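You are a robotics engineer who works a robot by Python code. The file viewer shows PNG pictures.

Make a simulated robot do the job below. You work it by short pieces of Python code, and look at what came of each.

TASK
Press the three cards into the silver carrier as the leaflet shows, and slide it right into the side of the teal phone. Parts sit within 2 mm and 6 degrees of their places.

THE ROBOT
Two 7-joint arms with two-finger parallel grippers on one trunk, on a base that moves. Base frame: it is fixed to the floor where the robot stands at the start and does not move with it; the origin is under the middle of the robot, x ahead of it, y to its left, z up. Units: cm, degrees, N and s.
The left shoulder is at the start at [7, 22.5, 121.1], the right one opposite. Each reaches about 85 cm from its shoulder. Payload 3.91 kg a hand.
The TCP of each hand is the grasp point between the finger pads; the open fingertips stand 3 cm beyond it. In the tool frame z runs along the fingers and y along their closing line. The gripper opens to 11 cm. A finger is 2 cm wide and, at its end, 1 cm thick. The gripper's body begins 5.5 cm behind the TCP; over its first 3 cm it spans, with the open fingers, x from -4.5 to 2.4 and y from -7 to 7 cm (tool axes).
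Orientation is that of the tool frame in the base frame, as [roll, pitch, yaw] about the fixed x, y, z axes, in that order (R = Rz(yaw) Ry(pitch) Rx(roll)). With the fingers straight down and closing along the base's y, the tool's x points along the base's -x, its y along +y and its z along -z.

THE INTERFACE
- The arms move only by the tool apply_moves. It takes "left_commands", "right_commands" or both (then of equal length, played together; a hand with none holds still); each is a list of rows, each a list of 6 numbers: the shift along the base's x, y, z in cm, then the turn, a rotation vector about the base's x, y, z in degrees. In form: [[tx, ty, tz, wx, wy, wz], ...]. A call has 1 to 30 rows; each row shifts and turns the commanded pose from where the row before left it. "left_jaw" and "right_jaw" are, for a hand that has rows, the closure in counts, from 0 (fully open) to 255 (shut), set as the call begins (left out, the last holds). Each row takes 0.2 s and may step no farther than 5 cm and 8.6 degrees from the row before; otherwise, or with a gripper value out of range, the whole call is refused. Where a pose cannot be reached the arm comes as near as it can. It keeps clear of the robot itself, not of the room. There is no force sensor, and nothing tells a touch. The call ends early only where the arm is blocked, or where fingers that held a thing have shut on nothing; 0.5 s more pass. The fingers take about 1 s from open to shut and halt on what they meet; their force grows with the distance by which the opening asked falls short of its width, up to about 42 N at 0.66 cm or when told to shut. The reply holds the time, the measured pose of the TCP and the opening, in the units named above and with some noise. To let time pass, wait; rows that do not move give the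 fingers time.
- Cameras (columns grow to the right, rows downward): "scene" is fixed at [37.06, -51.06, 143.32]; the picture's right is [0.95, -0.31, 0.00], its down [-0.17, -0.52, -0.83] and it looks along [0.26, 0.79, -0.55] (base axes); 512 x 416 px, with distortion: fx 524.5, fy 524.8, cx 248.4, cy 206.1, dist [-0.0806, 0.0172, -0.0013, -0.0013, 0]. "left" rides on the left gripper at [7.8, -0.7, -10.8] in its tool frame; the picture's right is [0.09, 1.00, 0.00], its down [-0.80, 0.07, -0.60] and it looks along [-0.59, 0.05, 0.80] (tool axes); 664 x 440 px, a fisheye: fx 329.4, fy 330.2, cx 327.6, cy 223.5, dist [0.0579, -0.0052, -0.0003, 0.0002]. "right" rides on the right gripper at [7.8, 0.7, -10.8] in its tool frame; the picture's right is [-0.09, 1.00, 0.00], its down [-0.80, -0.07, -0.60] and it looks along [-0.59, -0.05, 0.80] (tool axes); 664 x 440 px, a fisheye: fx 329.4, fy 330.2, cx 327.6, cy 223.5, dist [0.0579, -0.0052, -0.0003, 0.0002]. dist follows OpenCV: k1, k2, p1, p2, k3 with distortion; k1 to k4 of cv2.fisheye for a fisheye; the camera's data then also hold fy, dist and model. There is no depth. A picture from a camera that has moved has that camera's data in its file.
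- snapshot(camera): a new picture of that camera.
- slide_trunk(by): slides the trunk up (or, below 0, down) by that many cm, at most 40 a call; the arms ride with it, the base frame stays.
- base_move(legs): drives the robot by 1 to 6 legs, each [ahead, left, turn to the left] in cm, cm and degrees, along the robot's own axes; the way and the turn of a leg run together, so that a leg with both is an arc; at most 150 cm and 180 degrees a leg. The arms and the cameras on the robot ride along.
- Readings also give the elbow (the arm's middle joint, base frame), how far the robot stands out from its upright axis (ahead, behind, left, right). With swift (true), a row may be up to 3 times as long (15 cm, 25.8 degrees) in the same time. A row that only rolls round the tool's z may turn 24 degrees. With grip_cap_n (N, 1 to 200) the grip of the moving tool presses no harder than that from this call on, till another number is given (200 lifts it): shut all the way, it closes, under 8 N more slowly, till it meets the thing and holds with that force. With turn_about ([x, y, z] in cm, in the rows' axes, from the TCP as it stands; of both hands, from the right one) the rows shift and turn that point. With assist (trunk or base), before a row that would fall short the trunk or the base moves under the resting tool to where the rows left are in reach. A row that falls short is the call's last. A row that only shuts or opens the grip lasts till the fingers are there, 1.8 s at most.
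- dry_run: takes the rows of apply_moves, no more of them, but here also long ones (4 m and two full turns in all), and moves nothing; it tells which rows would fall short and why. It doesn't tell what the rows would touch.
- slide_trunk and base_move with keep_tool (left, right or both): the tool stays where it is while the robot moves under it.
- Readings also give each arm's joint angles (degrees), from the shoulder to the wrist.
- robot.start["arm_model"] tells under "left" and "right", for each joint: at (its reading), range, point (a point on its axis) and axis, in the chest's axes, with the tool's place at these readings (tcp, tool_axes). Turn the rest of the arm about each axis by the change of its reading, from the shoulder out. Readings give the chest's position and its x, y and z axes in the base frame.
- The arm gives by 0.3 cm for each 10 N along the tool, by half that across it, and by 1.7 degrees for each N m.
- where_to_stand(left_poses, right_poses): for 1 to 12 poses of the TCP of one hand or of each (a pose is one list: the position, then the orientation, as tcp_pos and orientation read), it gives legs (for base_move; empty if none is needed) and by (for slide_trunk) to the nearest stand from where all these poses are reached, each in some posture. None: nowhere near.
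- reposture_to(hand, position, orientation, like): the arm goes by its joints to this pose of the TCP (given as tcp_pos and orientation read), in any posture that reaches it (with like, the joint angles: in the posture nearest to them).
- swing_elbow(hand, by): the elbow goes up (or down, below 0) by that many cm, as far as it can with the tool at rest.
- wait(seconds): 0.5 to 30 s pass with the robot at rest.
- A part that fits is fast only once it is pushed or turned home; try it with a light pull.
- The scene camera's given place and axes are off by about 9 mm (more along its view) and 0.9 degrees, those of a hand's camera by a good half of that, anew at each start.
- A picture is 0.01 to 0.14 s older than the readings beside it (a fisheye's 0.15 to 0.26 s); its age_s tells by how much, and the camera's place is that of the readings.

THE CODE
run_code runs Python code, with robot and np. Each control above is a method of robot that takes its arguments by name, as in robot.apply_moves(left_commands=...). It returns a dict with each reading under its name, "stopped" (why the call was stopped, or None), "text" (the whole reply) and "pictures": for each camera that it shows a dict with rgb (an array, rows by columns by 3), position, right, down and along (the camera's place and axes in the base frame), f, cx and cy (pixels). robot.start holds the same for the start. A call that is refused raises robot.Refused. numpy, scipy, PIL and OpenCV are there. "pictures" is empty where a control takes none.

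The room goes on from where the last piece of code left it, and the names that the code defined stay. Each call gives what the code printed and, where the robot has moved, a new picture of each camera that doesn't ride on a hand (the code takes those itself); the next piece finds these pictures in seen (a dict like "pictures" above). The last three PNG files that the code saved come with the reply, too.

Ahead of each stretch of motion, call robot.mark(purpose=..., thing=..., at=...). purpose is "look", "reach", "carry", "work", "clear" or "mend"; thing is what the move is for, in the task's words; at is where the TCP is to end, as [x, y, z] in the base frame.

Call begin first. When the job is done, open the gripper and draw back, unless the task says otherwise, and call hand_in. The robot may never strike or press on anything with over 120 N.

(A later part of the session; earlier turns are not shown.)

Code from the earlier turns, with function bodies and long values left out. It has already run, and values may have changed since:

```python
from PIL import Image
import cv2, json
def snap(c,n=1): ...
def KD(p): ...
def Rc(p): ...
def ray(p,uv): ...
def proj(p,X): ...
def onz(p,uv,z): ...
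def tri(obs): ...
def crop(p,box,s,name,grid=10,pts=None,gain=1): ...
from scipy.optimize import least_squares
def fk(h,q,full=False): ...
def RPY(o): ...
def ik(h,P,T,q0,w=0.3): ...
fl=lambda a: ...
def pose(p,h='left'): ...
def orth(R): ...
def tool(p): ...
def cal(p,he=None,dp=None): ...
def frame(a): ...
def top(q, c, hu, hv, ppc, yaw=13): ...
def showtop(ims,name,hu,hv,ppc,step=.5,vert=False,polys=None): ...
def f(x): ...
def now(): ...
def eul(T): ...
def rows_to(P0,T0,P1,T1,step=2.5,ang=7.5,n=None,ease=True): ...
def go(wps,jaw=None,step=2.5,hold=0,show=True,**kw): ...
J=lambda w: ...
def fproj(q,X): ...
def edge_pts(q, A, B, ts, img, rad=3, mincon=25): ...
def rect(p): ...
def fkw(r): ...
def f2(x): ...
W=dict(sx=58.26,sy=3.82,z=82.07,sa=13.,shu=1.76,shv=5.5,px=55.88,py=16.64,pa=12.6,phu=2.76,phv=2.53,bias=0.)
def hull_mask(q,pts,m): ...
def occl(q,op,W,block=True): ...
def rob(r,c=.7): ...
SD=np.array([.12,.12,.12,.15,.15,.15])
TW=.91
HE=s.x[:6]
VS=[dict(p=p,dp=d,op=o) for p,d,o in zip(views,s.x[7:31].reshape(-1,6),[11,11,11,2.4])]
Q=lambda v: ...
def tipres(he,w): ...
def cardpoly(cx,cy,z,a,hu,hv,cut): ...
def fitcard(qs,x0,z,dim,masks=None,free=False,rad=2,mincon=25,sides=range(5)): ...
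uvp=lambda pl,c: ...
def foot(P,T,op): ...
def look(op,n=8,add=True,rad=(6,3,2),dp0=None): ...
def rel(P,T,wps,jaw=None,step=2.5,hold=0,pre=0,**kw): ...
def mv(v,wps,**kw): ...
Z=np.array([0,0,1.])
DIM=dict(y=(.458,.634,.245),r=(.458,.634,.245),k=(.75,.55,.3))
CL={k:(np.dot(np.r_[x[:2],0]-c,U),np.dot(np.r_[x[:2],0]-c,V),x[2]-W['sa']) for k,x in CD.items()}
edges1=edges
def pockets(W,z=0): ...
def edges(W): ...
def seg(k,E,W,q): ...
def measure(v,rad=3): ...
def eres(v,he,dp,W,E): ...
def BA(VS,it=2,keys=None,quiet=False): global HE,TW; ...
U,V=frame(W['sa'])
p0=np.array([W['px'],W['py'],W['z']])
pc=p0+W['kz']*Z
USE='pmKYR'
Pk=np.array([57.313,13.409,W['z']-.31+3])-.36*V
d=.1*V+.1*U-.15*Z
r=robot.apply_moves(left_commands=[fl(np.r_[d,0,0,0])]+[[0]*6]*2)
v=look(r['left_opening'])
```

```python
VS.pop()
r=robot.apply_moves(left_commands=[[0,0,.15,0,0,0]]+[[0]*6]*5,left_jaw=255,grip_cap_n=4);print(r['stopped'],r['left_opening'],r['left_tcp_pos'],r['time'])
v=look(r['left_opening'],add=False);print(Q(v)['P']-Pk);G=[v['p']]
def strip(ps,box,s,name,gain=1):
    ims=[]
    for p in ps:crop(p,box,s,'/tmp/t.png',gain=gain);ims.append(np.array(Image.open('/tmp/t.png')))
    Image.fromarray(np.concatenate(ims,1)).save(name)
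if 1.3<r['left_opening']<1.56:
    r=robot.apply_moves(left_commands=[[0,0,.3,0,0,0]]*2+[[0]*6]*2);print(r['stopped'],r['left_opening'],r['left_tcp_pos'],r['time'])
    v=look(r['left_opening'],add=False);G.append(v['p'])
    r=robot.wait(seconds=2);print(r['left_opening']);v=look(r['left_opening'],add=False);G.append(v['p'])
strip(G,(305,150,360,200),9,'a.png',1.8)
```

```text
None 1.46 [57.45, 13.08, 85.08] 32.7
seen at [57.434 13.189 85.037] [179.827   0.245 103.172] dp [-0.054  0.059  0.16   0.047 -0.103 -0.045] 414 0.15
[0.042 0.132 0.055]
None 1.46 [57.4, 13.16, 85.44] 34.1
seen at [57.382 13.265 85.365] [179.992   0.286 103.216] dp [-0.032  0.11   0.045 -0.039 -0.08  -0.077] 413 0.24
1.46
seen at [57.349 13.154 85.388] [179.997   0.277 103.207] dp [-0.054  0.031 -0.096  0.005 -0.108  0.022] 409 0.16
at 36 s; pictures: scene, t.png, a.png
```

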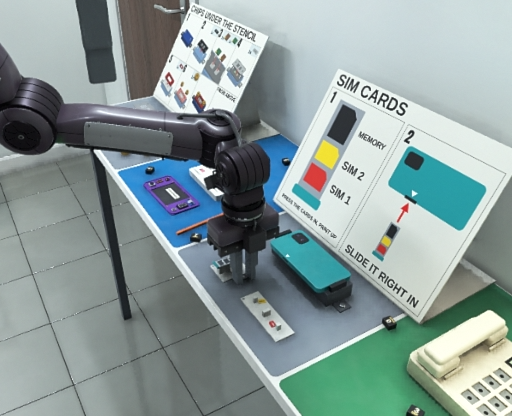

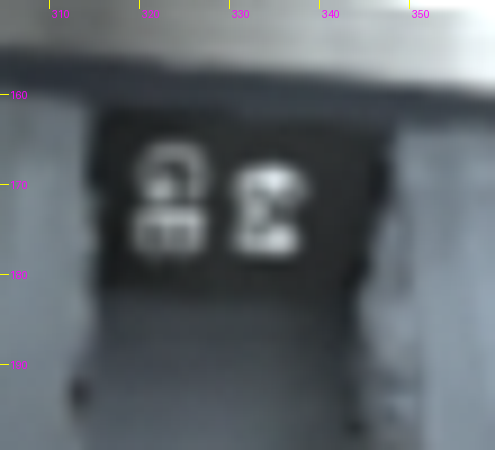

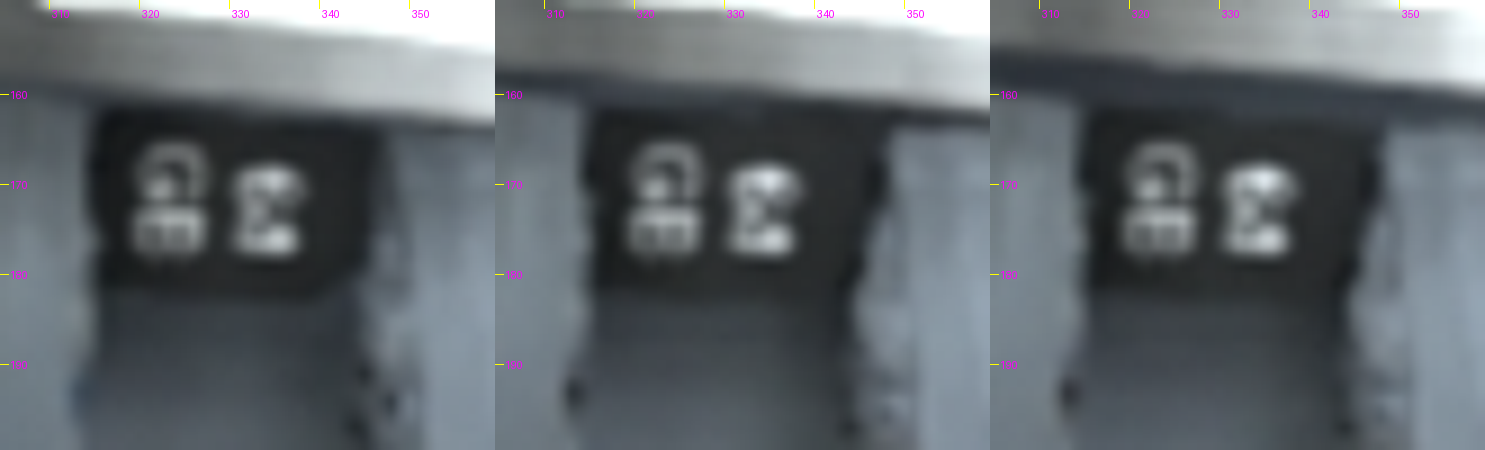

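```python
def handcam(p):
    # camera in a frame whose origin is the fingertip centre, with the hand straight down at yaw 90
    q=cal(p,HE);T0=RPY([180,0,90]);A=T0@q['T'].T;o=dict(q)
    o['position']=A@(q['position']-q['P'])+3*Z;o['right'],o['down'],o['along']=(A@Rc(q)).T;o['P']=3*Z;o['T']=T0;return o
h=handcam(v['p']);print(onz(h,(330.6,172.4),.09))
x,n,e=fitcard([h],[0,.36,0],.09,DIM['k'],mincon=6,sides=[1,4]);print(x,n,e)
cv_=x[1]
PK=pockets(W)['K'][0];Pp=PK-cv_*V+3*Z
robot.mark(purpose='carry',thing='the black memory card',at=fl(Pp))
P=Q(v)['P']
r=mv(v,[(P+.5*Z,103,.5),(P+2.3*Z,103,.7),(P+2.8*Z+.8*V,102.8,.6),(Pp+.6*Z,102.56,.6)],hold=4)
v=look(r['left_opening']);print(Q(v)['P']-Pp)
crop(v['p'],(255,110,405,235),7,'a.png',gain=1.4)
```

```text
[0.004 0.431 0.09 ]
[ 0.091  0.404 -1.244  0.75   0.551  0.3   -0.204] [20, 19] 0.20867249916706512
aim [56.64  16.313 88.035] [180.     0.   102.56] read [56.48, 16.14, 88.13] [-179.7, -0.3, 102.6] open 1.46 [16.9, 3.9, -4.3, 71.4, -69.1, -85.1, -5.3] trunk [-88.5, 5.5] t 39.2
seen at [56.654 16.234 88.147] [-179.847   -0.294  102.768] dp [-0.025 -0.005 -0.108 -0.064 -0.105 -0.021] 252 0.15
[ 0.014 -0.079  0.712]
at 39 s; pictures: scene, a.png
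```

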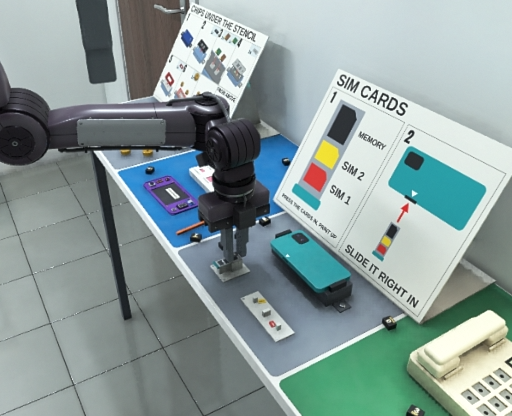

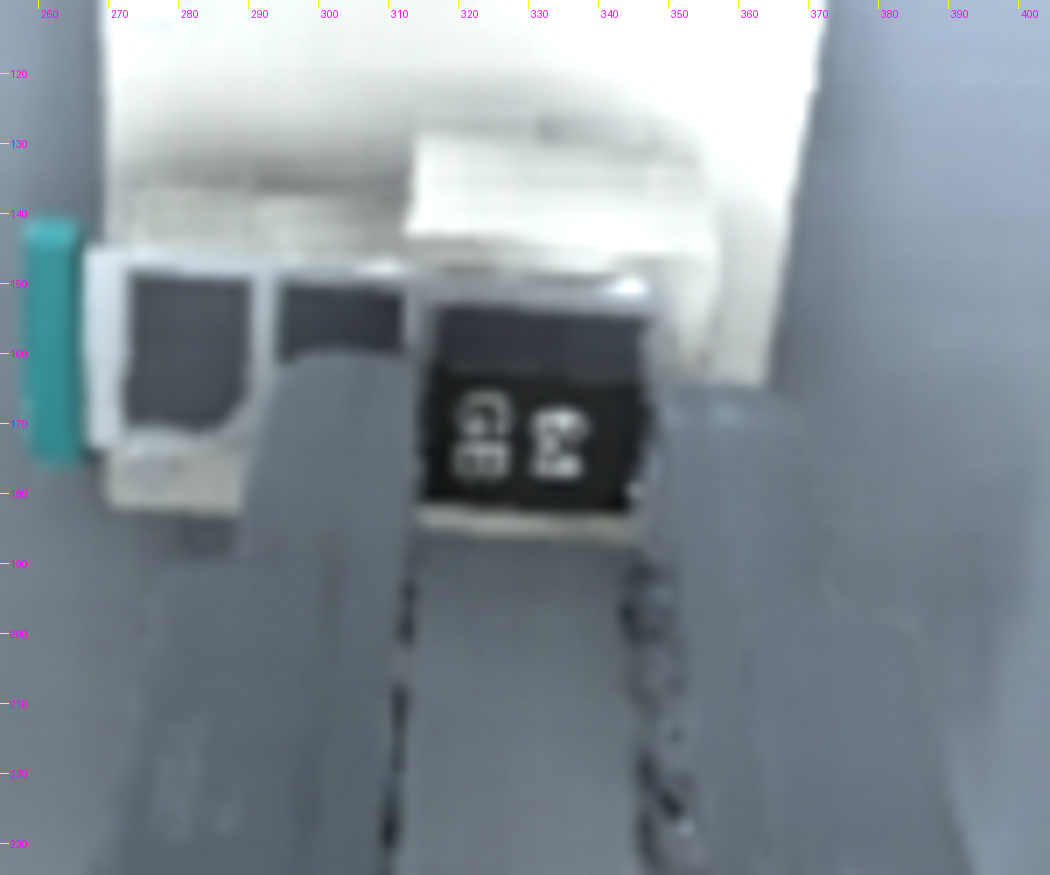

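```python
HELD=None
def look(op,n=8,add=True,rad=(6,3,2),use=None):
    v=dict(p=snap('left',n),dp=np.zeros(6),op=op,use=use or USE);E=edges(W)
    if HELD is not None:
        m=np.zeros((440,664),np.uint8);hull_mask(handcam(v['p']),HELD,m);v['mask']=cv2.dilate(m,np.ones((5,5),np.uint8))
    for rd in rad:
        measure(v,rd)
        v['dp']=least_squares(lambda d:np.r_[d/SD,rob(eres(v,HE,d,W,E),.7 if rd<4 else 3)],v['dp']).x
    q=Q(v);e=eres(v,HE,v['dp'],W,E)*.5
    print('seen at',q['P'],eul(q['T']),'dp',v['dp'],len(e),np.median(np.abs(e)).round(2))
    o=0;d={}
    for k,x in v['M'].items():d[k]=round(float(np.median(e[o:o+len(x[0])])),2);o+=len(x[0])
    print('   ',d)
    if add:VS.append(v)
    return v
h=handcam(v['p']);print(onz(h,(331,162.5),0),onz(h,[(331,162.3),(329.5,182.2)],.09))
def inhand(v,x):
    q=Q(v);return q['P']+q['T']@RPY([180,0,90]).T@(np.array(x)-3*Z)
def uvz(d):return np.array([d@U,d@V,d[2]])
ck=np.array([-.01,.42,0]);HELD=rect([ck[0],ck[1],.09,0,.76,.56])
VS.pop();v=look(1.46);e=inhand(v,ck)-PK;print(uvz(e))
r=mv(v,[(Q(v)['P']-e+.15*Z,102.56)],step=.3,hold=4)
v=look(1.46);e=inhand(v,ck)-PK;print(uvz(e))
crop(v['p'],(255,130,375,200),10,'a.png',gain=1.4)
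```

```text
[-0.019  0.924  0.   ] [[-0.024  0.978  0.09 ]
 [-0.002 -0.121  0.09 ]]
seen at [56.655 16.234 88.149] [-179.846   -0.297  102.769] dp [-0.024 -0.004 -0.107 -0.061 -0.103 -0.019] 252 0.16
    {'p1': 0.05, 'p2': -0.04, 'p3': -0.15, 'm0': 0.04, 'K1': -0.1, 'Y1': 0.1, 'R0': -0.65, 'R1': -0.05, 'R2': 0.16, 'R4': -0.74}
[-0.023 -0.048  0.716]
aim [56.666 16.286 87.583] [180.     0.   102.56] read [56.59, 16.31, 87.46] [180.0, -0.2, 102.2] open 1.46 [16.9, 5.6, -6.7, 71.0, -67.3, -82.3, -6.0] trunk [-88.5, 5.5] t 40.7
seen at [56.68  16.293 87.505] [179.871  -0.167 102.198] dp [-0.016 -0.03  -0.063 -0.052 -0.113 -0.061] 214 0.25
    {'p1': 0.04, 'p2': 0.1, 'p3': 0.26, 'm0': 0.05, 'R0': -0.65, 'R1': -0.5, 'R4': -0.39}
[ 0.034 -0.003  0.071]
at 41 s; pictures: scene, a.png
```

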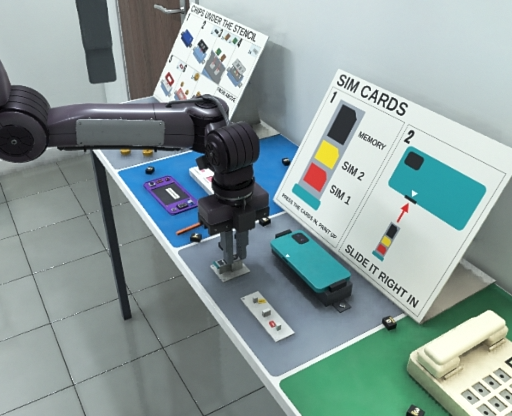

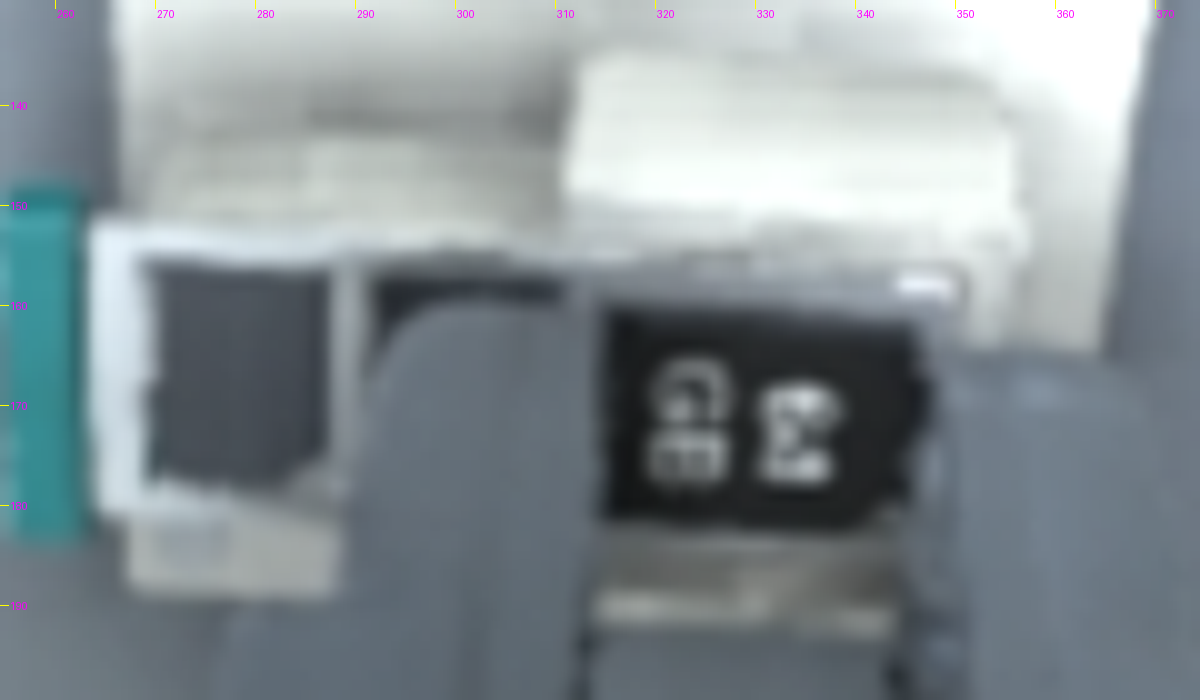

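```python
d=-.035*U-.12*Z
r=robot.apply_moves(left_commands=[fl(np.r_[d,0,0,.3])]+[[0]*6]*2)
v=look(1.46);e=inhand(v,ck)-PK;print(uvz(e));G=[v['p']]
if abs(uvz(e)[:2]).max()<.045:
    r=robot.apply_moves(left_commands=[[0]*6]*3,left_jaw=J(1.9));print(r['stopped'],r['left_opening'])
    v=look(1.9,add=False);G.append(v['p'])
strip(G,(295,135,365,200),9,'a.png',1.5)
```

```text
seen at [56.578 16.304 87.406] [179.926  -0.219 102.658] dp [-0.073  0.07   0.055  0.02  -0.046 -0.017] 212 0.2
    {'p1': 0.12, 'p2': -0.04, 'p3': 0.47, 'm0': 0.04, 'R0': -0.12, 'R1': 0.05, 'R4': -1.04}
[-0.07   0.033 -0.027]
at 41 s; pictures: scene, t.png, a.png
```

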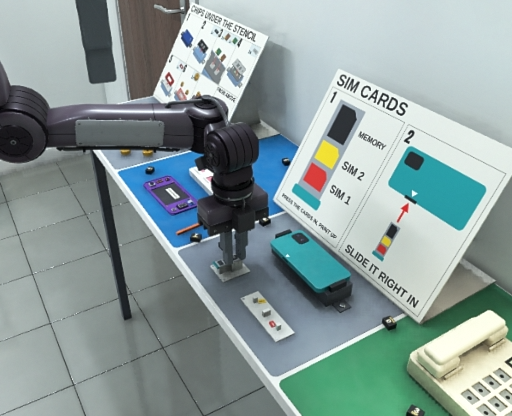

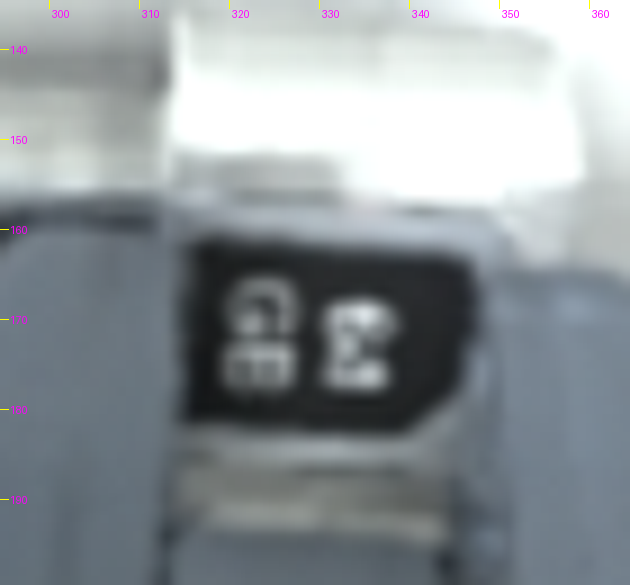

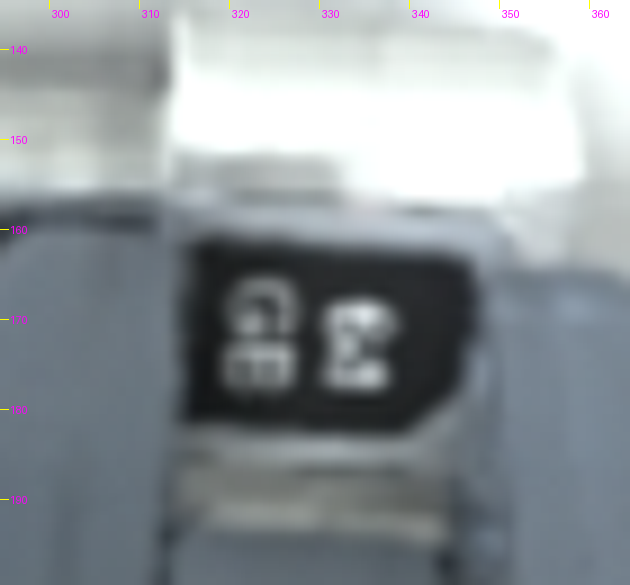

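```python
def strip(ps,box,s,name,gain=1,vert=False):
    ims=[]
    for p in ps:crop(p,box,s,'/tmp/t.bmp',gain=gain);ims.append(np.array(Image.open('/tmp/t.bmp')))
    Image.fromarray(np.concatenate(ims,0 if vert else 1)).save(name)
d=.05*U-.02*V+.02*Z
r=robot.apply_moves(left_commands=[fl(np.r_[d,0,0,0])]+[[0]*6]*2)
v=look(1.46);e=inhand(v,ck)-PK;print(uvz(e));G.append(v['p'])
strip(G,(250,140,370,195),10,'a.png',1.4,True)
```

```text
seen at [56.698 16.295 87.394] [-179.826   -0.164  102.677] dp [-0.12   0.132 -0.018 -0.087  0.172  0.003] 220 0.25
    {'p1': -0.03, 'p2': 0.05, 'p3': 0.3, 'm0': -0.05, 'R0': 0.5, 'R1': -0.34, 'R2': -0.05, 'R4': -0.46}
[ 0.032 -0.005 -0.04 ]
at 42 s; pictures: scene, a.png
```

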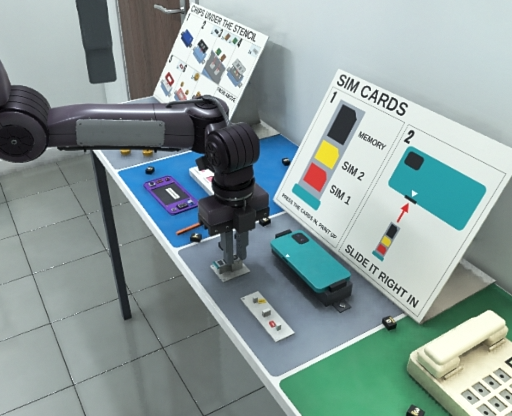

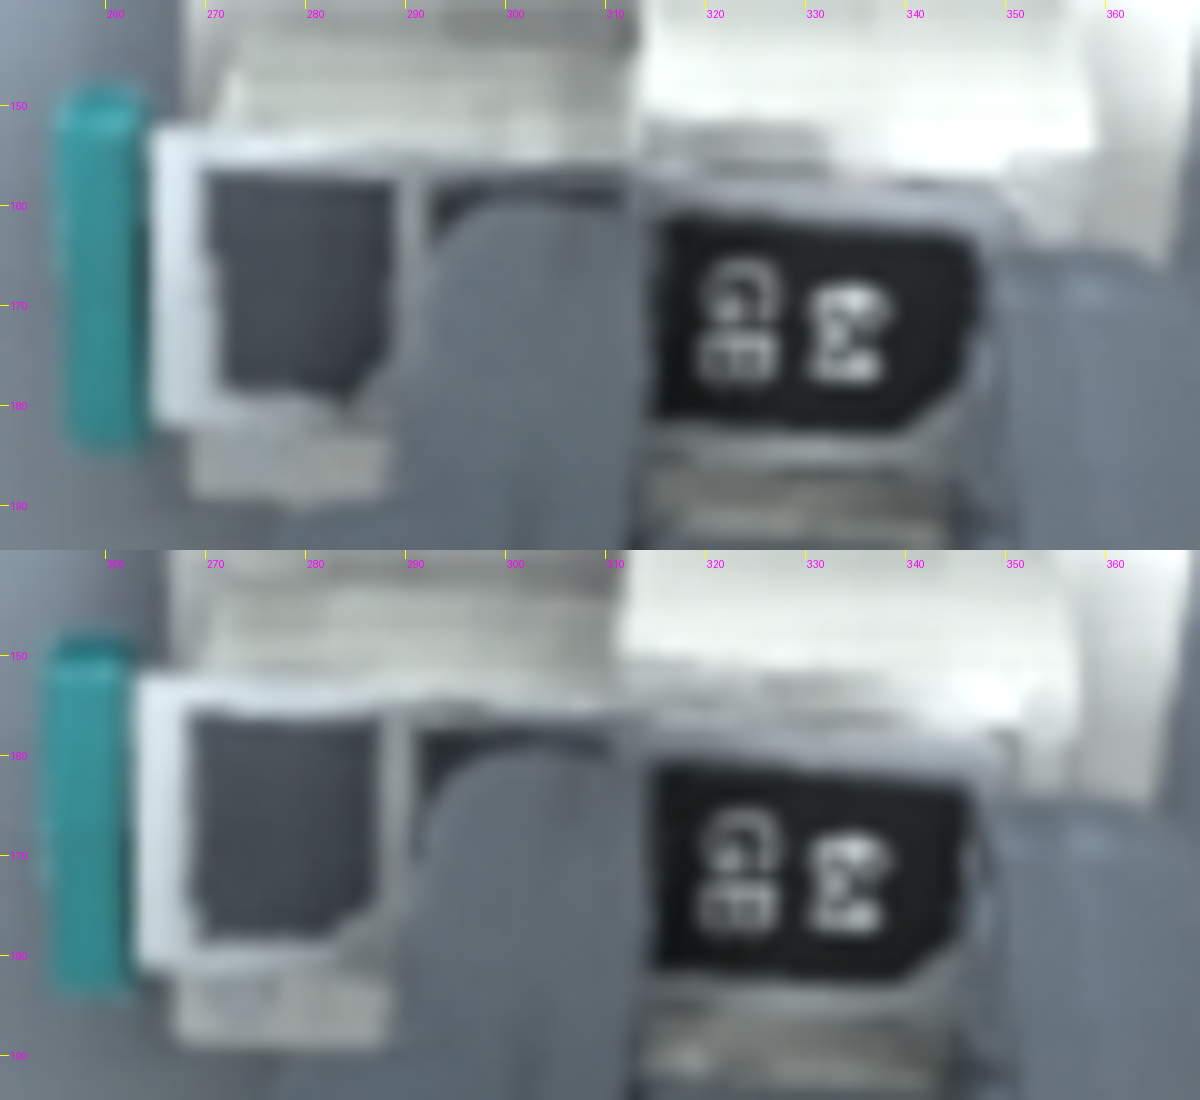

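```python
r=robot.apply_moves(left_commands=[[0]*6]*3+[[0,0,.3,0,0,0]]*2+[[0]*6],left_jaw=J(1.9));print(r['stopped'],r['left_opening'])
HELD=None;USE='pmYR'
v=look(1.9,add=False)
strip([v['p']],(250,130,380,200),10,'a.png',1.5)
showtop([top(Q(v),pc,3,1.5,160,W['sa'])*1.5],'b.png',3,1.5,160,polys=[uvp(pl,pc) for C,pl in pockets(W).values()])
```

```text
None 1.85
seen at [56.671 16.269 87.987] [179.836  -0.149 102.639] dp [-0.002  0.019 -0.075  0.052 -0.152 -0.066] 218 0.16
    {'p1': 0.04, 'p2': 0.14, 'p3': 0.06, 'm0': 0.04, 'Y1': 0.82, 'R0': -0.15, 'R1': 0.02}
at 44 s; pictures: scene, a.png, b.png
```

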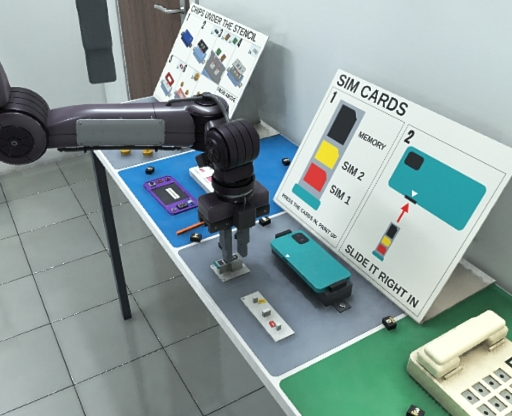

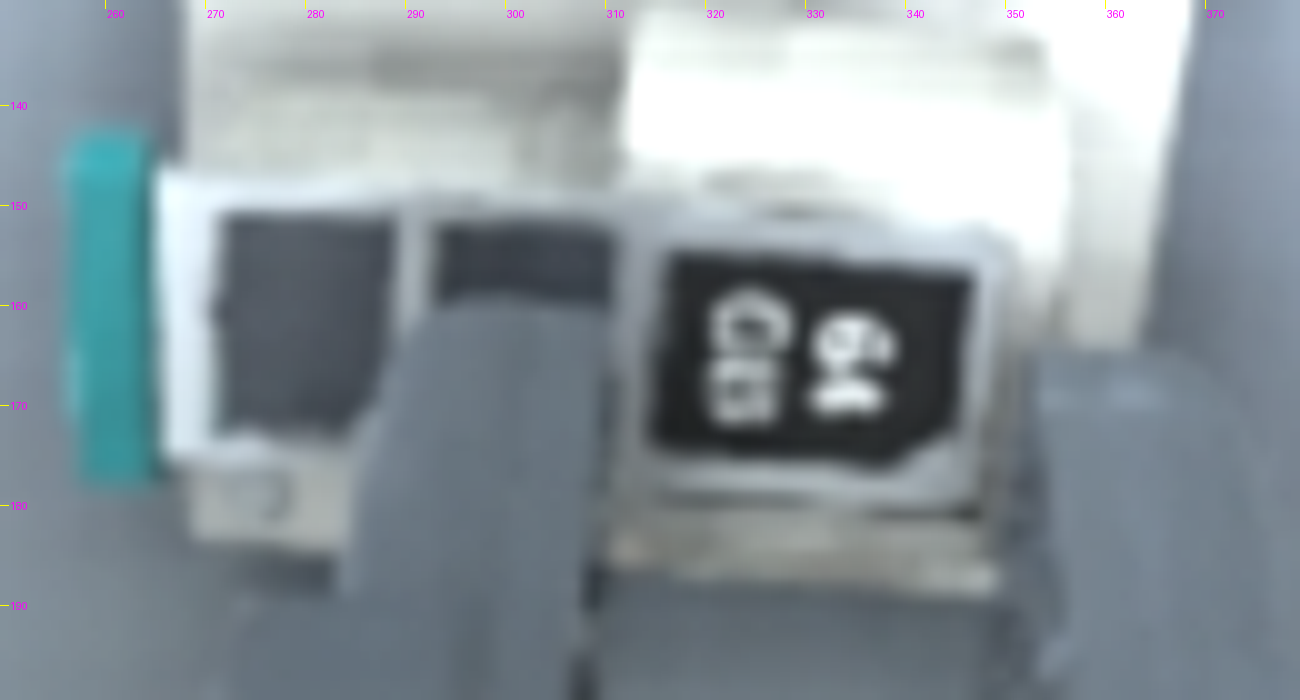

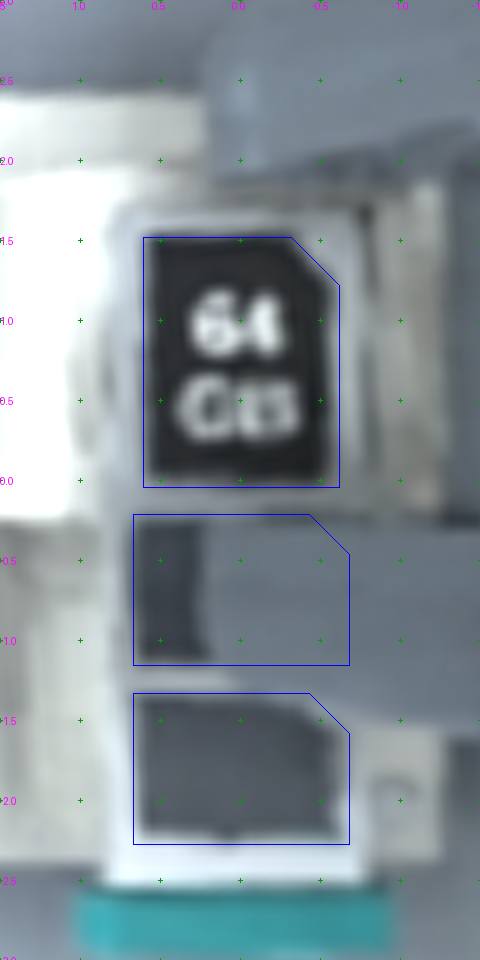

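```python
vb=v
robot.mark(purpose='work',thing='the black memory card',at=fl(PK+3*Z))
r=mv(v,[(PK+3.5*Z,102.56,.15),(PK+(3-.5)*Z,102.56,.25)],jaw=255,grip_cap_n=20,hold=3)
v=look(0,add=False);print(uvz(Q(v)['P']-3*Z-PK));G=[v['p']]
robot.mark(purpose='clear',thing='the black memory card',at=fl(PK+4.3*Z-1.3*V))
r=rel(PK+2.5*Z,RPY([180,0,102.56]),[(PK+3.6*Z,102.56,.6),(PK+4.3*Z-1.3*V,102.56,.8)],hold=1)
v=look(0,add=False);G.append(v['p'])
strip(G,(250,120,380,190),8,'a.png',1.5,True)
showtop([top(Q(x),pc,3,1.5,160,W['sa'])*1.5 for x in(vb,v)],'b.png',3,1.5,160,polys=[uvp(pl,pc) for C,pl in pockets(W).values()])
for x in(vb,v):
    f_=fitcard([Q(x)],np.r_[PK[:2],12.6],PK[2],DIM['k'],free=True,mincon=15);print(uvz(np.r_[f_[0][:2],PK[2]]-PK),f_)
```

```text
aim [56.552 16.707 86.935] [180.     0.   102.56] read [56.62, 16.66, 87.44] [-179.9, 0.0, 102.6] open 0.01 [17.1, 6.0, -6.5, 70.3, -66.9, -81.7, -6.2] trunk [-88.5, 5.5] t 46.4
seen at [56.611 16.629 87.41 ] [179.654  -0.042 102.677] dp [-0.162 -0.062 -0.001  0.125 -0.319  0.025] 252 0.26
    {'p1': 0.21, 'p2': 0.25, 'p3': 0.24, 'm0': 0.15, 'Y0': -0.24, 'Y1': 0.65, 'R0': -0.54, 'R1': 0.25, 'R2': 0.44, 'R4': -0.54}
[ 0.041 -0.088 -0.025]
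aim [56.836 15.438 88.735] [180.     0.   102.56] read [57.01, 15.29, 88.86] [-179.8, 0.0, 102.6] open 0.01 [17.3, 2.3, -3.5, 71.7, -69.9, -86.5, -4.8] trunk [-88.5, 5.5] t 47.6
seen at [56.786 15.426 88.79 ] [179.891  -0.077 102.626] dp [-0.213  0.048 -0.086  0.122 -0.251 -0.012] 286 0.17
    {'p1': 0.29, 'p2': 0.14, 'p3': 0.24, 'm0': 0.05, 'Y0': -0.33, 'Y1': 0.23, 'Y2': 0.03, 'Y4': -1.03, 'R0': 0.16, 'R1': 0.08, 'R2': 0.24, 'R4': -0.78}
[0.028 0.022 0.   ] (array([56.575, 16.735, 12.236,  0.783,  0.589,  0.306,  0.152]), [18, 25, 13, 6, 20], np.float64(0.13892050075481002))
[0.016 0.05  0.   ] (array([56.557, 16.759, 12.016,  0.774,  0.568,  0.32 ,  0.152]), [18, 24, 13, 7, 19], np.float64(0.13009725704657757))
at 48 s; pictures: scene, a.png, b.png
```

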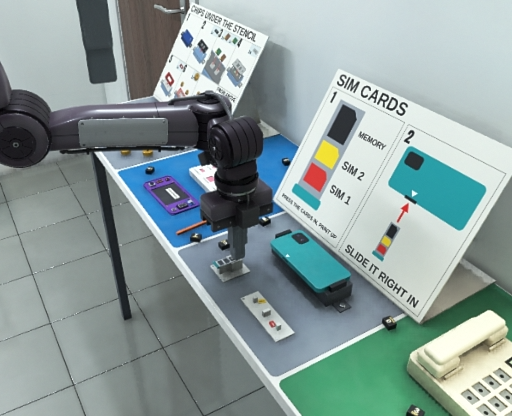

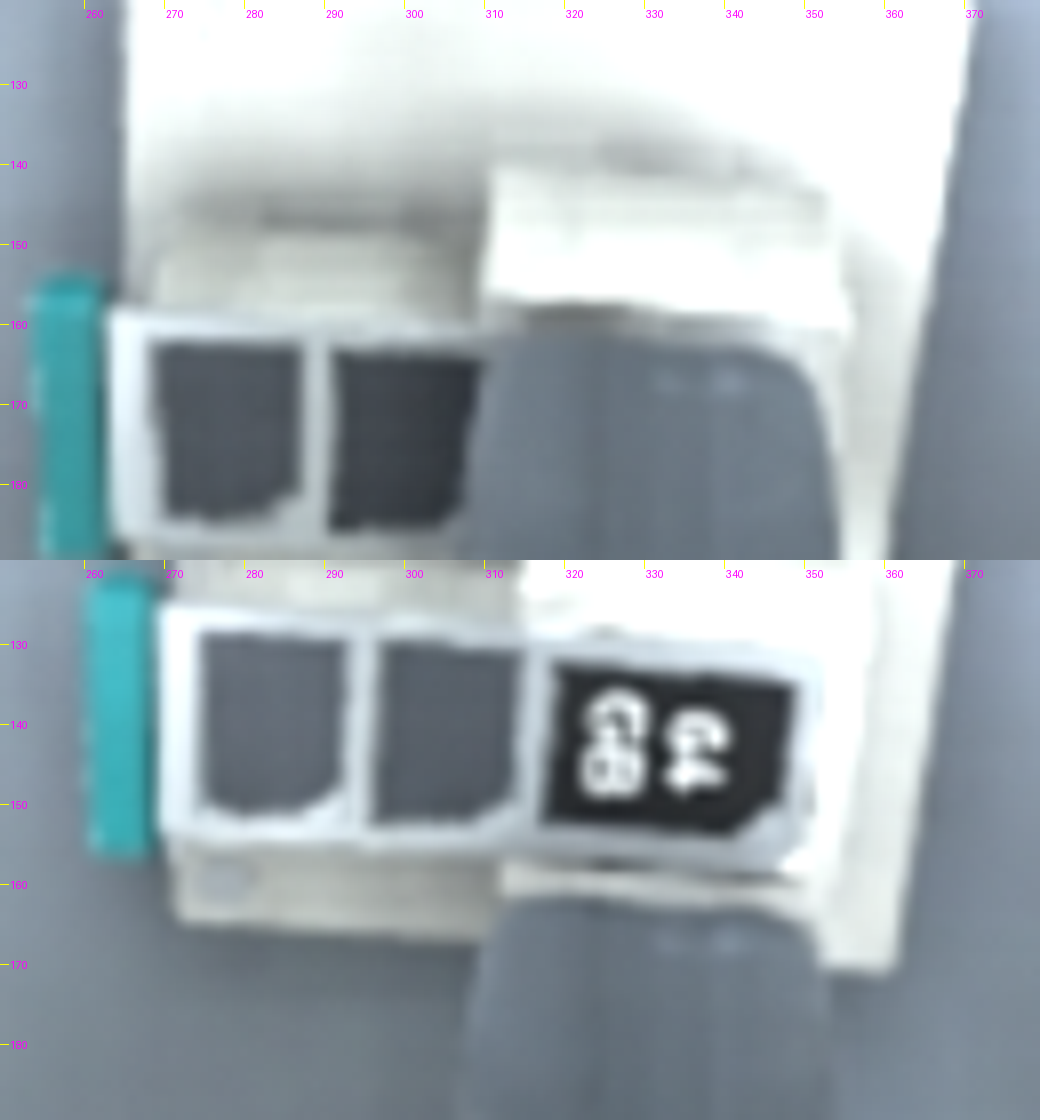

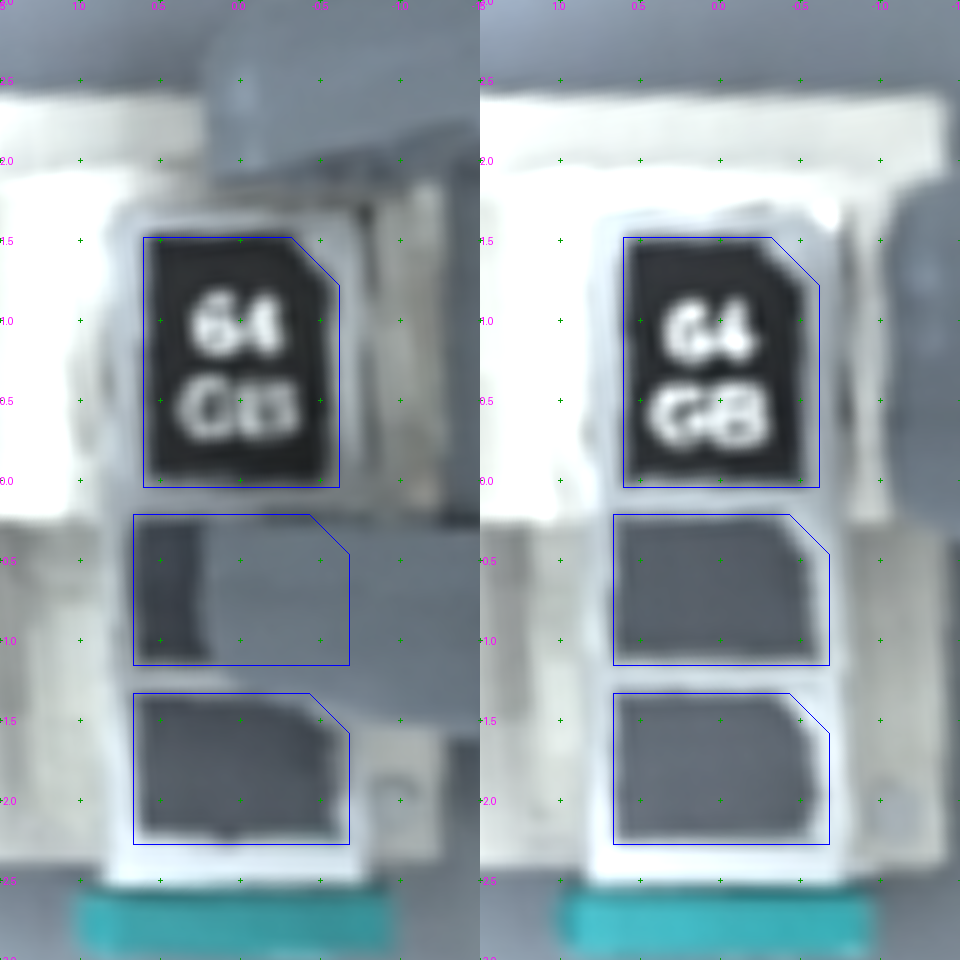

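```python
c=np.array([W['sx'],W['sy'],W['z']+.07])
u_,v_,a_=CL['y'];yawy=W['sa']+a_+90;T=RPY([180,0,yawy]);Py=c+u_*U+v_*V-.28*T[:,0];Py[2]=W['z']+3
robot.mark(purpose='reach',thing='the yellow card',at=fl(Py))
r=mv(v,[(Py+2.6*Z+.3*V,yawy,1.5),(Py+1.5*Z,yawy,.6)],jaw=J(1.6),hold=2)
USE='spmry';v=look(r['left_opening']);print(uvz(Q(v)['P']-Py))
r=mv(v,[(Py+.25*Z,yawy)],step=.6,hold=2)
v=look(r['left_opening']);print(uvz(Q(v)['P']-Py))
crop(v['p'],(270,110,400,230),8,'a.png',gain=1.4)
```

```text
aim [58.773  6.851 86.792] [-180.       0.     169.174] read [58.71, 6.84, 86.77] [-179.7, 0.4, 169.2] open 1.6 [17.6, -2.7, -17.2, 67.6, -27.8, -83.9, 34.1] trunk [-88.5, 5.5] t 50.3
seen at [58.725  6.923 86.776] [-179.627    0.384  169.142] dp [-0.059  0.033 -0.062 -0.05   0.079  0.031] 584 0.14
    {'s0': -0.04, 's1': 0.05, 's2': 0.05, 's3': -0.05, 'p0': 0.05, 'p1': -0.14, 'p2': -0.05, 'p3': -0.01, 'y0': -0.25, 'y2': 0.05, 'y4': 0.3, 'r0': -0.05, 'r1': 0.2, 'r2': 0.05, 'r4': 0.05, 'm0': -0.05}
[-0.031  0.081  1.484]
aim [58.773  6.851 85.542] [-180.       0.     169.174] read [58.8, 6.86, 85.48] [179.8, -0.2, 169.1] open 1.6 [19.0, -2.4, -19.1, 64.0, -26.5, -81.8, 34.2] trunk [-88.5, 5.5] t 51.6
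seen at [58.911  6.739 85.574] [179.792  -0.189 169.086] dp [ 0.009  0.016 -0.094 -0.072  0.088 -0.1  ] 597 0.14
    {'s0': -0.04, 's1': 0.05, 's2': -0.05, 's3': -0.04, 'p0': -0.04, 'p1': -0.15, 'p3': 0.0, 'y0': -0.45, 'y2': -0.04, 'y4': 0.15, 'r0': 0.06, 'r1': 0.05, 'r2': 0.05, 'r4': -0.05, 'm0': -0.05}
[ 0.11  -0.139  0.282]
at 52 s; pictures: scene, a.png
```

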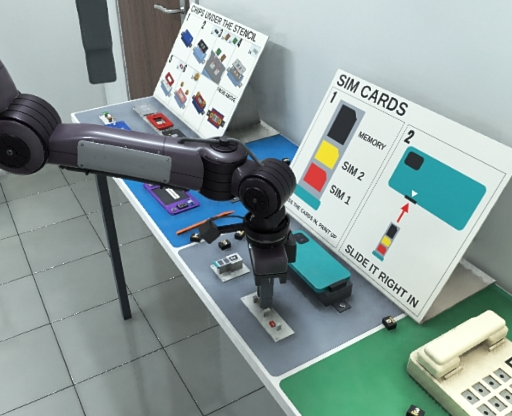

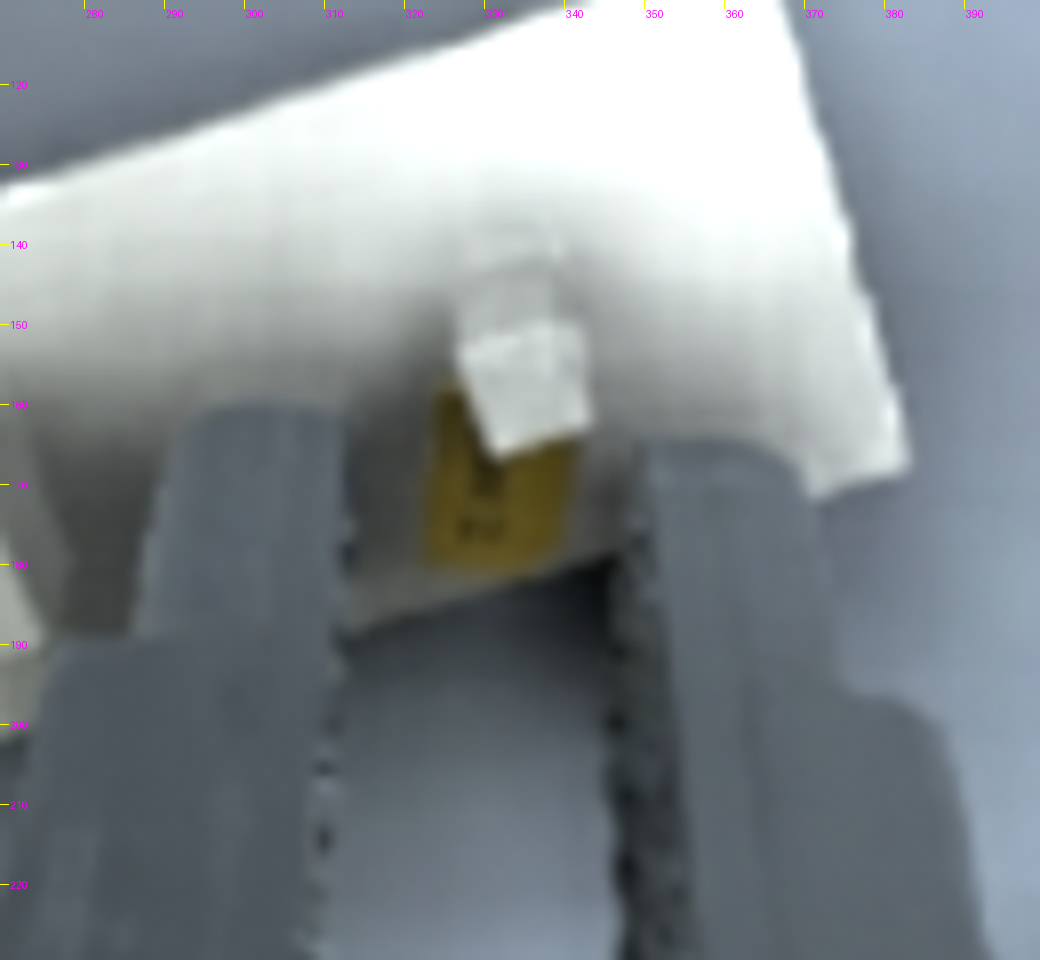

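```python
e=Q(v)['P']-Py;d=np.r_[-.7*e[:2],-e[2]-.22]
r=robot.apply_moves(left_commands=[fl(np.r_[d[:2],-.15,0,0,0]),fl([0,0,d[2]+.15,0,0,0])]+[[0]*6]*2)
v=look(1.6);print(uvz(Q(v)['P']-Py));G=[v['p']]
if Q(v)['P'][2]-Py[2]<.05:
    r=robot.apply_moves(left_commands=[[0]*6]*6,left_jaw=255,grip_cap_n=4);print(r['stopped'],r['left_opening'])
    v=look(r['left_opening'],use='spmr');G.append(v['p']);v['touch']=True
    if .75<r['left_opening']<.92:
        robot.mark(purpose='carry',thing='the yellow card',at=fl(pockets(W)['Y'][0]+3*Z-.3*V))
        r=robot.apply_moves(left_commands=[[0,0,.4,0,0,0]]*2+[[0,0,.7,0,0,0]]*2+[[0]*6]);print(r['stopped'],r['left_opening'])
        v=look(r['left_opening'],use='spmr');G.append(v['p'])
strip(G,(300,125,365,200),7,'a.png',1.5)
```

```text
seen at [58.725  6.806 85.342] [179.829  -0.127 169.113] dp [ 0.031  0.09  -0.024 -0.037  0.16   0.006] 600 0.15
    {'s0': -0.05, 's1': 0.06, 's2': -0.04, 's3': -0.25, 'p0': -0.05, 'p1': -0.04, 'p2': -0.35, 'p3': -0.15, 'y0': -0.44, 'y2': -0.06, 'y4': 0.25, 'r0': 0.05, 'r1': 0.16, 'r2': -0.05, 'r4': 0.05, 'm0': -0.05}
[-0.056 -0.033  0.05 ]
None 0.79
seen at [58.729  6.665 85.335] [-179.856   -0.097  168.816] dp [-0.085  0.065  0.125 -0.132  0.049 -0.035] 567 0.15
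    {'s0': -0.04, 's1': 0.05, 's2': 0.06, 's3': -0.05, 'p0': 0.05, 'p1': -0.06, 'p3': -0.04, 'r0': 0.05, 'r1': 0.1, 'r2': 0.0, 'r4': 0.05, 'm0': -0.05}
None 0.79
seen at [58.665  6.723 86.963] [-179.973   -0.138  168.985] dp [-0.215  0.048 -0.305 -0.084  0.14  -0.016] 542 0.14
    {'s0': -0.04, 's1': -0.04, 's2': 0.06, 's3': -0.15, 'p0': 0.04, 'p1': -0.04, 'p2': -0.04, 'p3': -0.06, 'r0': 0.05, 'r1': 0.05, 'r2': -0.05, 'r4': -0.04, 'm0': -0.05}
at 56 s; pictures: scene, a.png
```

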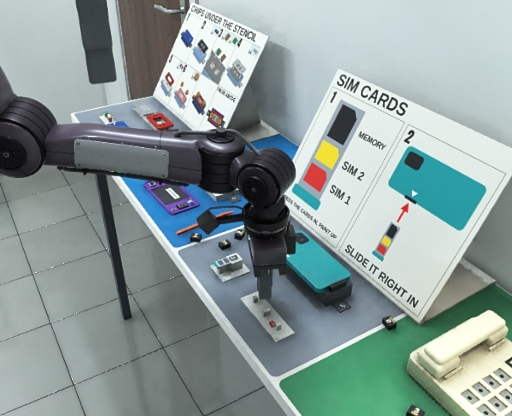

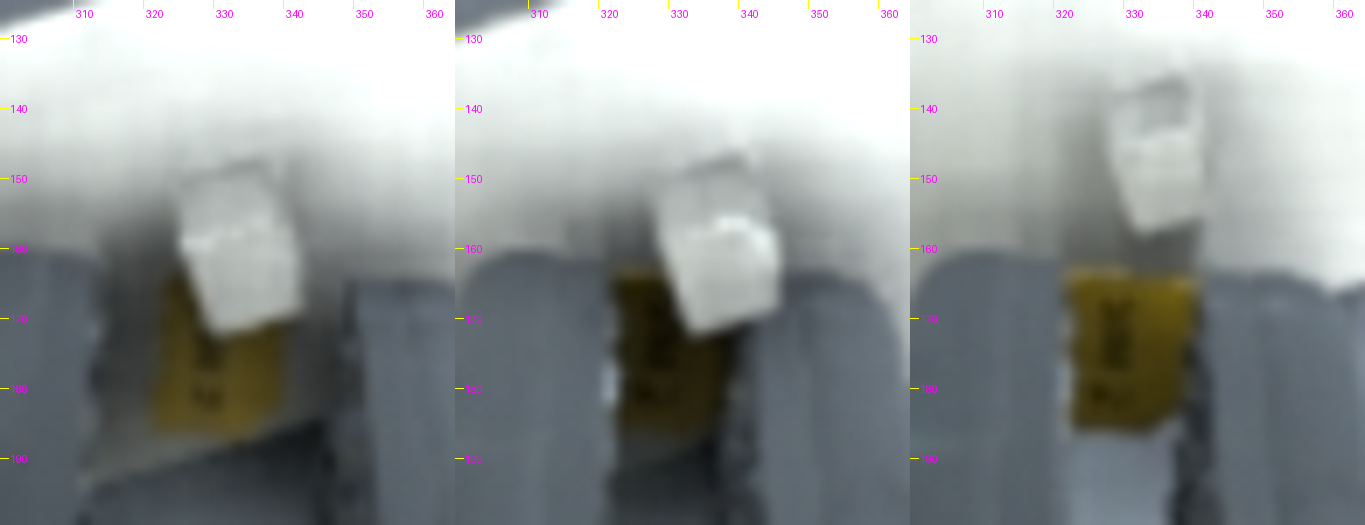

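```python
VS[-2]['touch']=False
h=handcam(v['p']);e2=onz(h,[(331,163.8),(328.5,186.3)],.07);print(e2)
ck=np.array([-.015,e2[:,1].mean(),0]);HELD=rect([ck[0],ck[1],.07,0,.46,.63])
PY=pockets(W)['Y'][0];Pp=PY-ck[1]*V-ck[0]*U+3*Z;P=Q(v)['P']
r=mv(v,[(P+1.2*Z+.8*V,163,.7),(Pp+1.*Z-1*V,105,1.1),(Pp+.6*Z,102.56,.6)],hold=4)
USE='pmYR';v=look(r['left_opening']);e=inhand(v,ck)-PY;print(uvz(e))
strip([v['p']],(270,130,400,200),10,'a.png',1.5)
```

```text
[[-0.016  0.889  0.07 ]
 [-0.031 -0.371  0.07 ]]
aim [55.232 16.148 88.035] [180.     0.   102.56] read [55.23, 16.01, 88.23] [180.0, 0.1, 102.9] open 0.79 [12.9, 2.4, -1.9, 76.4, -67.8, -87.0, -8.0] trunk [-88.5, 5.5] t 59.3
seen at [55.276 16.174 88.338] [179.814  -0.009 102.941] dp [-0.012 -0.04   0.011  0.062 -0.049 -0.04 ] 203 0.25
    {'p1': -0.05, 'p2': 0.24, 'p3': 0.25, 'm0': 0.05, 'Y1': 0.65, 'R1': 0.3}
[0.057 0.017 0.903]
at 59 s; pictures: scene, a.png
```

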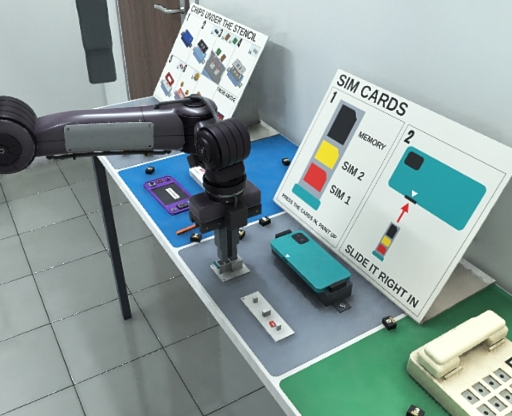

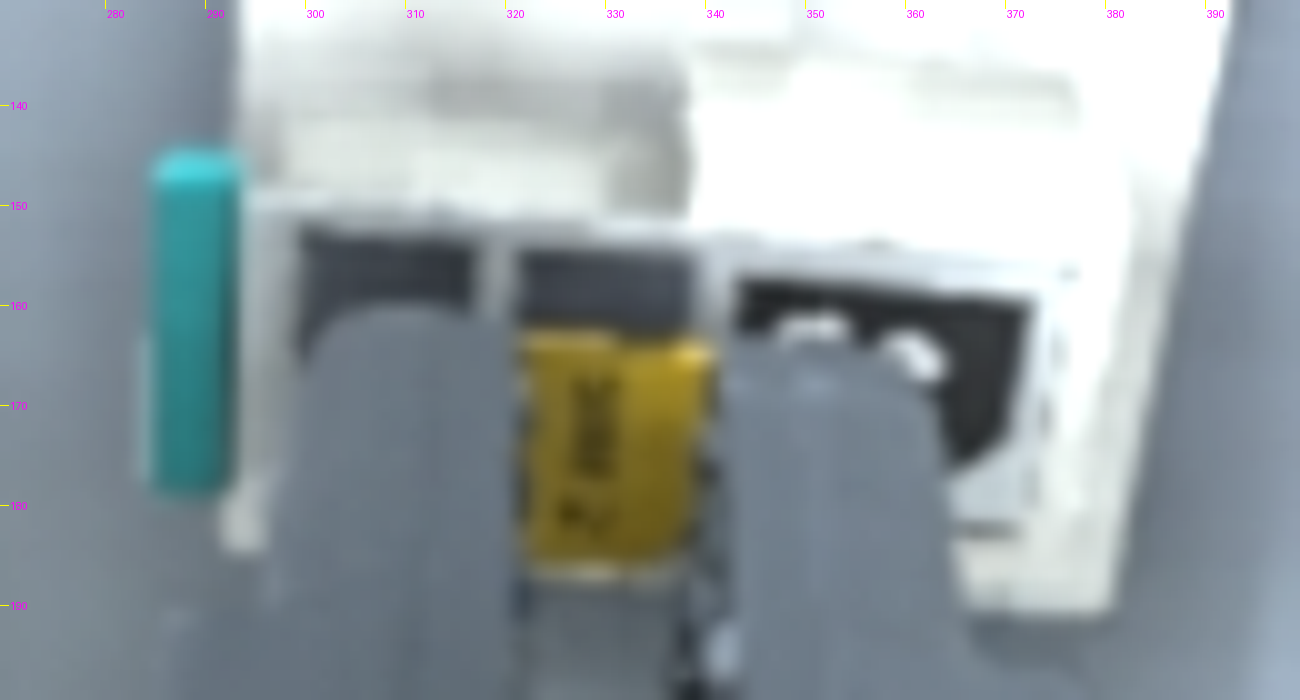

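```python
def nudge(du,dv,dz,dyaw=0,n=1,hold=3,**kw):
    d=du*U+dv*V+dz*Z
    r=robot.apply_moves(left_commands=[fl(np.r_[d,0,0,dyaw]/n)]*n+[[0]*6]*hold,**kw);print(r['stopped'],r['left_opening'],r['left_tcp_pos'],r['time'])
    if 'reach' in r['text']:print(r['text'])
    return r
USE='pmKYR'
r=nudge(-.04,0,-.72,-.2,n=3,hold=4)
v=look(r['left_opening']);e=inhand(v,ck)-PY;print(uvz(e))
strip([v['p']],(270,130,400,200),10,'a.png',1.5)
```

```text
None 0.79 [55.27, 16.33, 87.59] 61.2
seen at [55.203 16.176 87.534] [179.867   0.054 102.447] dp [-0.014 -0.042 -0.047  0.05  -0.106  0.039] 200 0.24
    {'p1': 0.11, 'p2': 0.09, 'p3': 0.28, 'm0': 0.05, 'K1': 0.36, 'K2': 0.91, 'Y1': 1.66}
[-0.015  0.032  0.098]
at 61 s; pictures: scene, a.png
```

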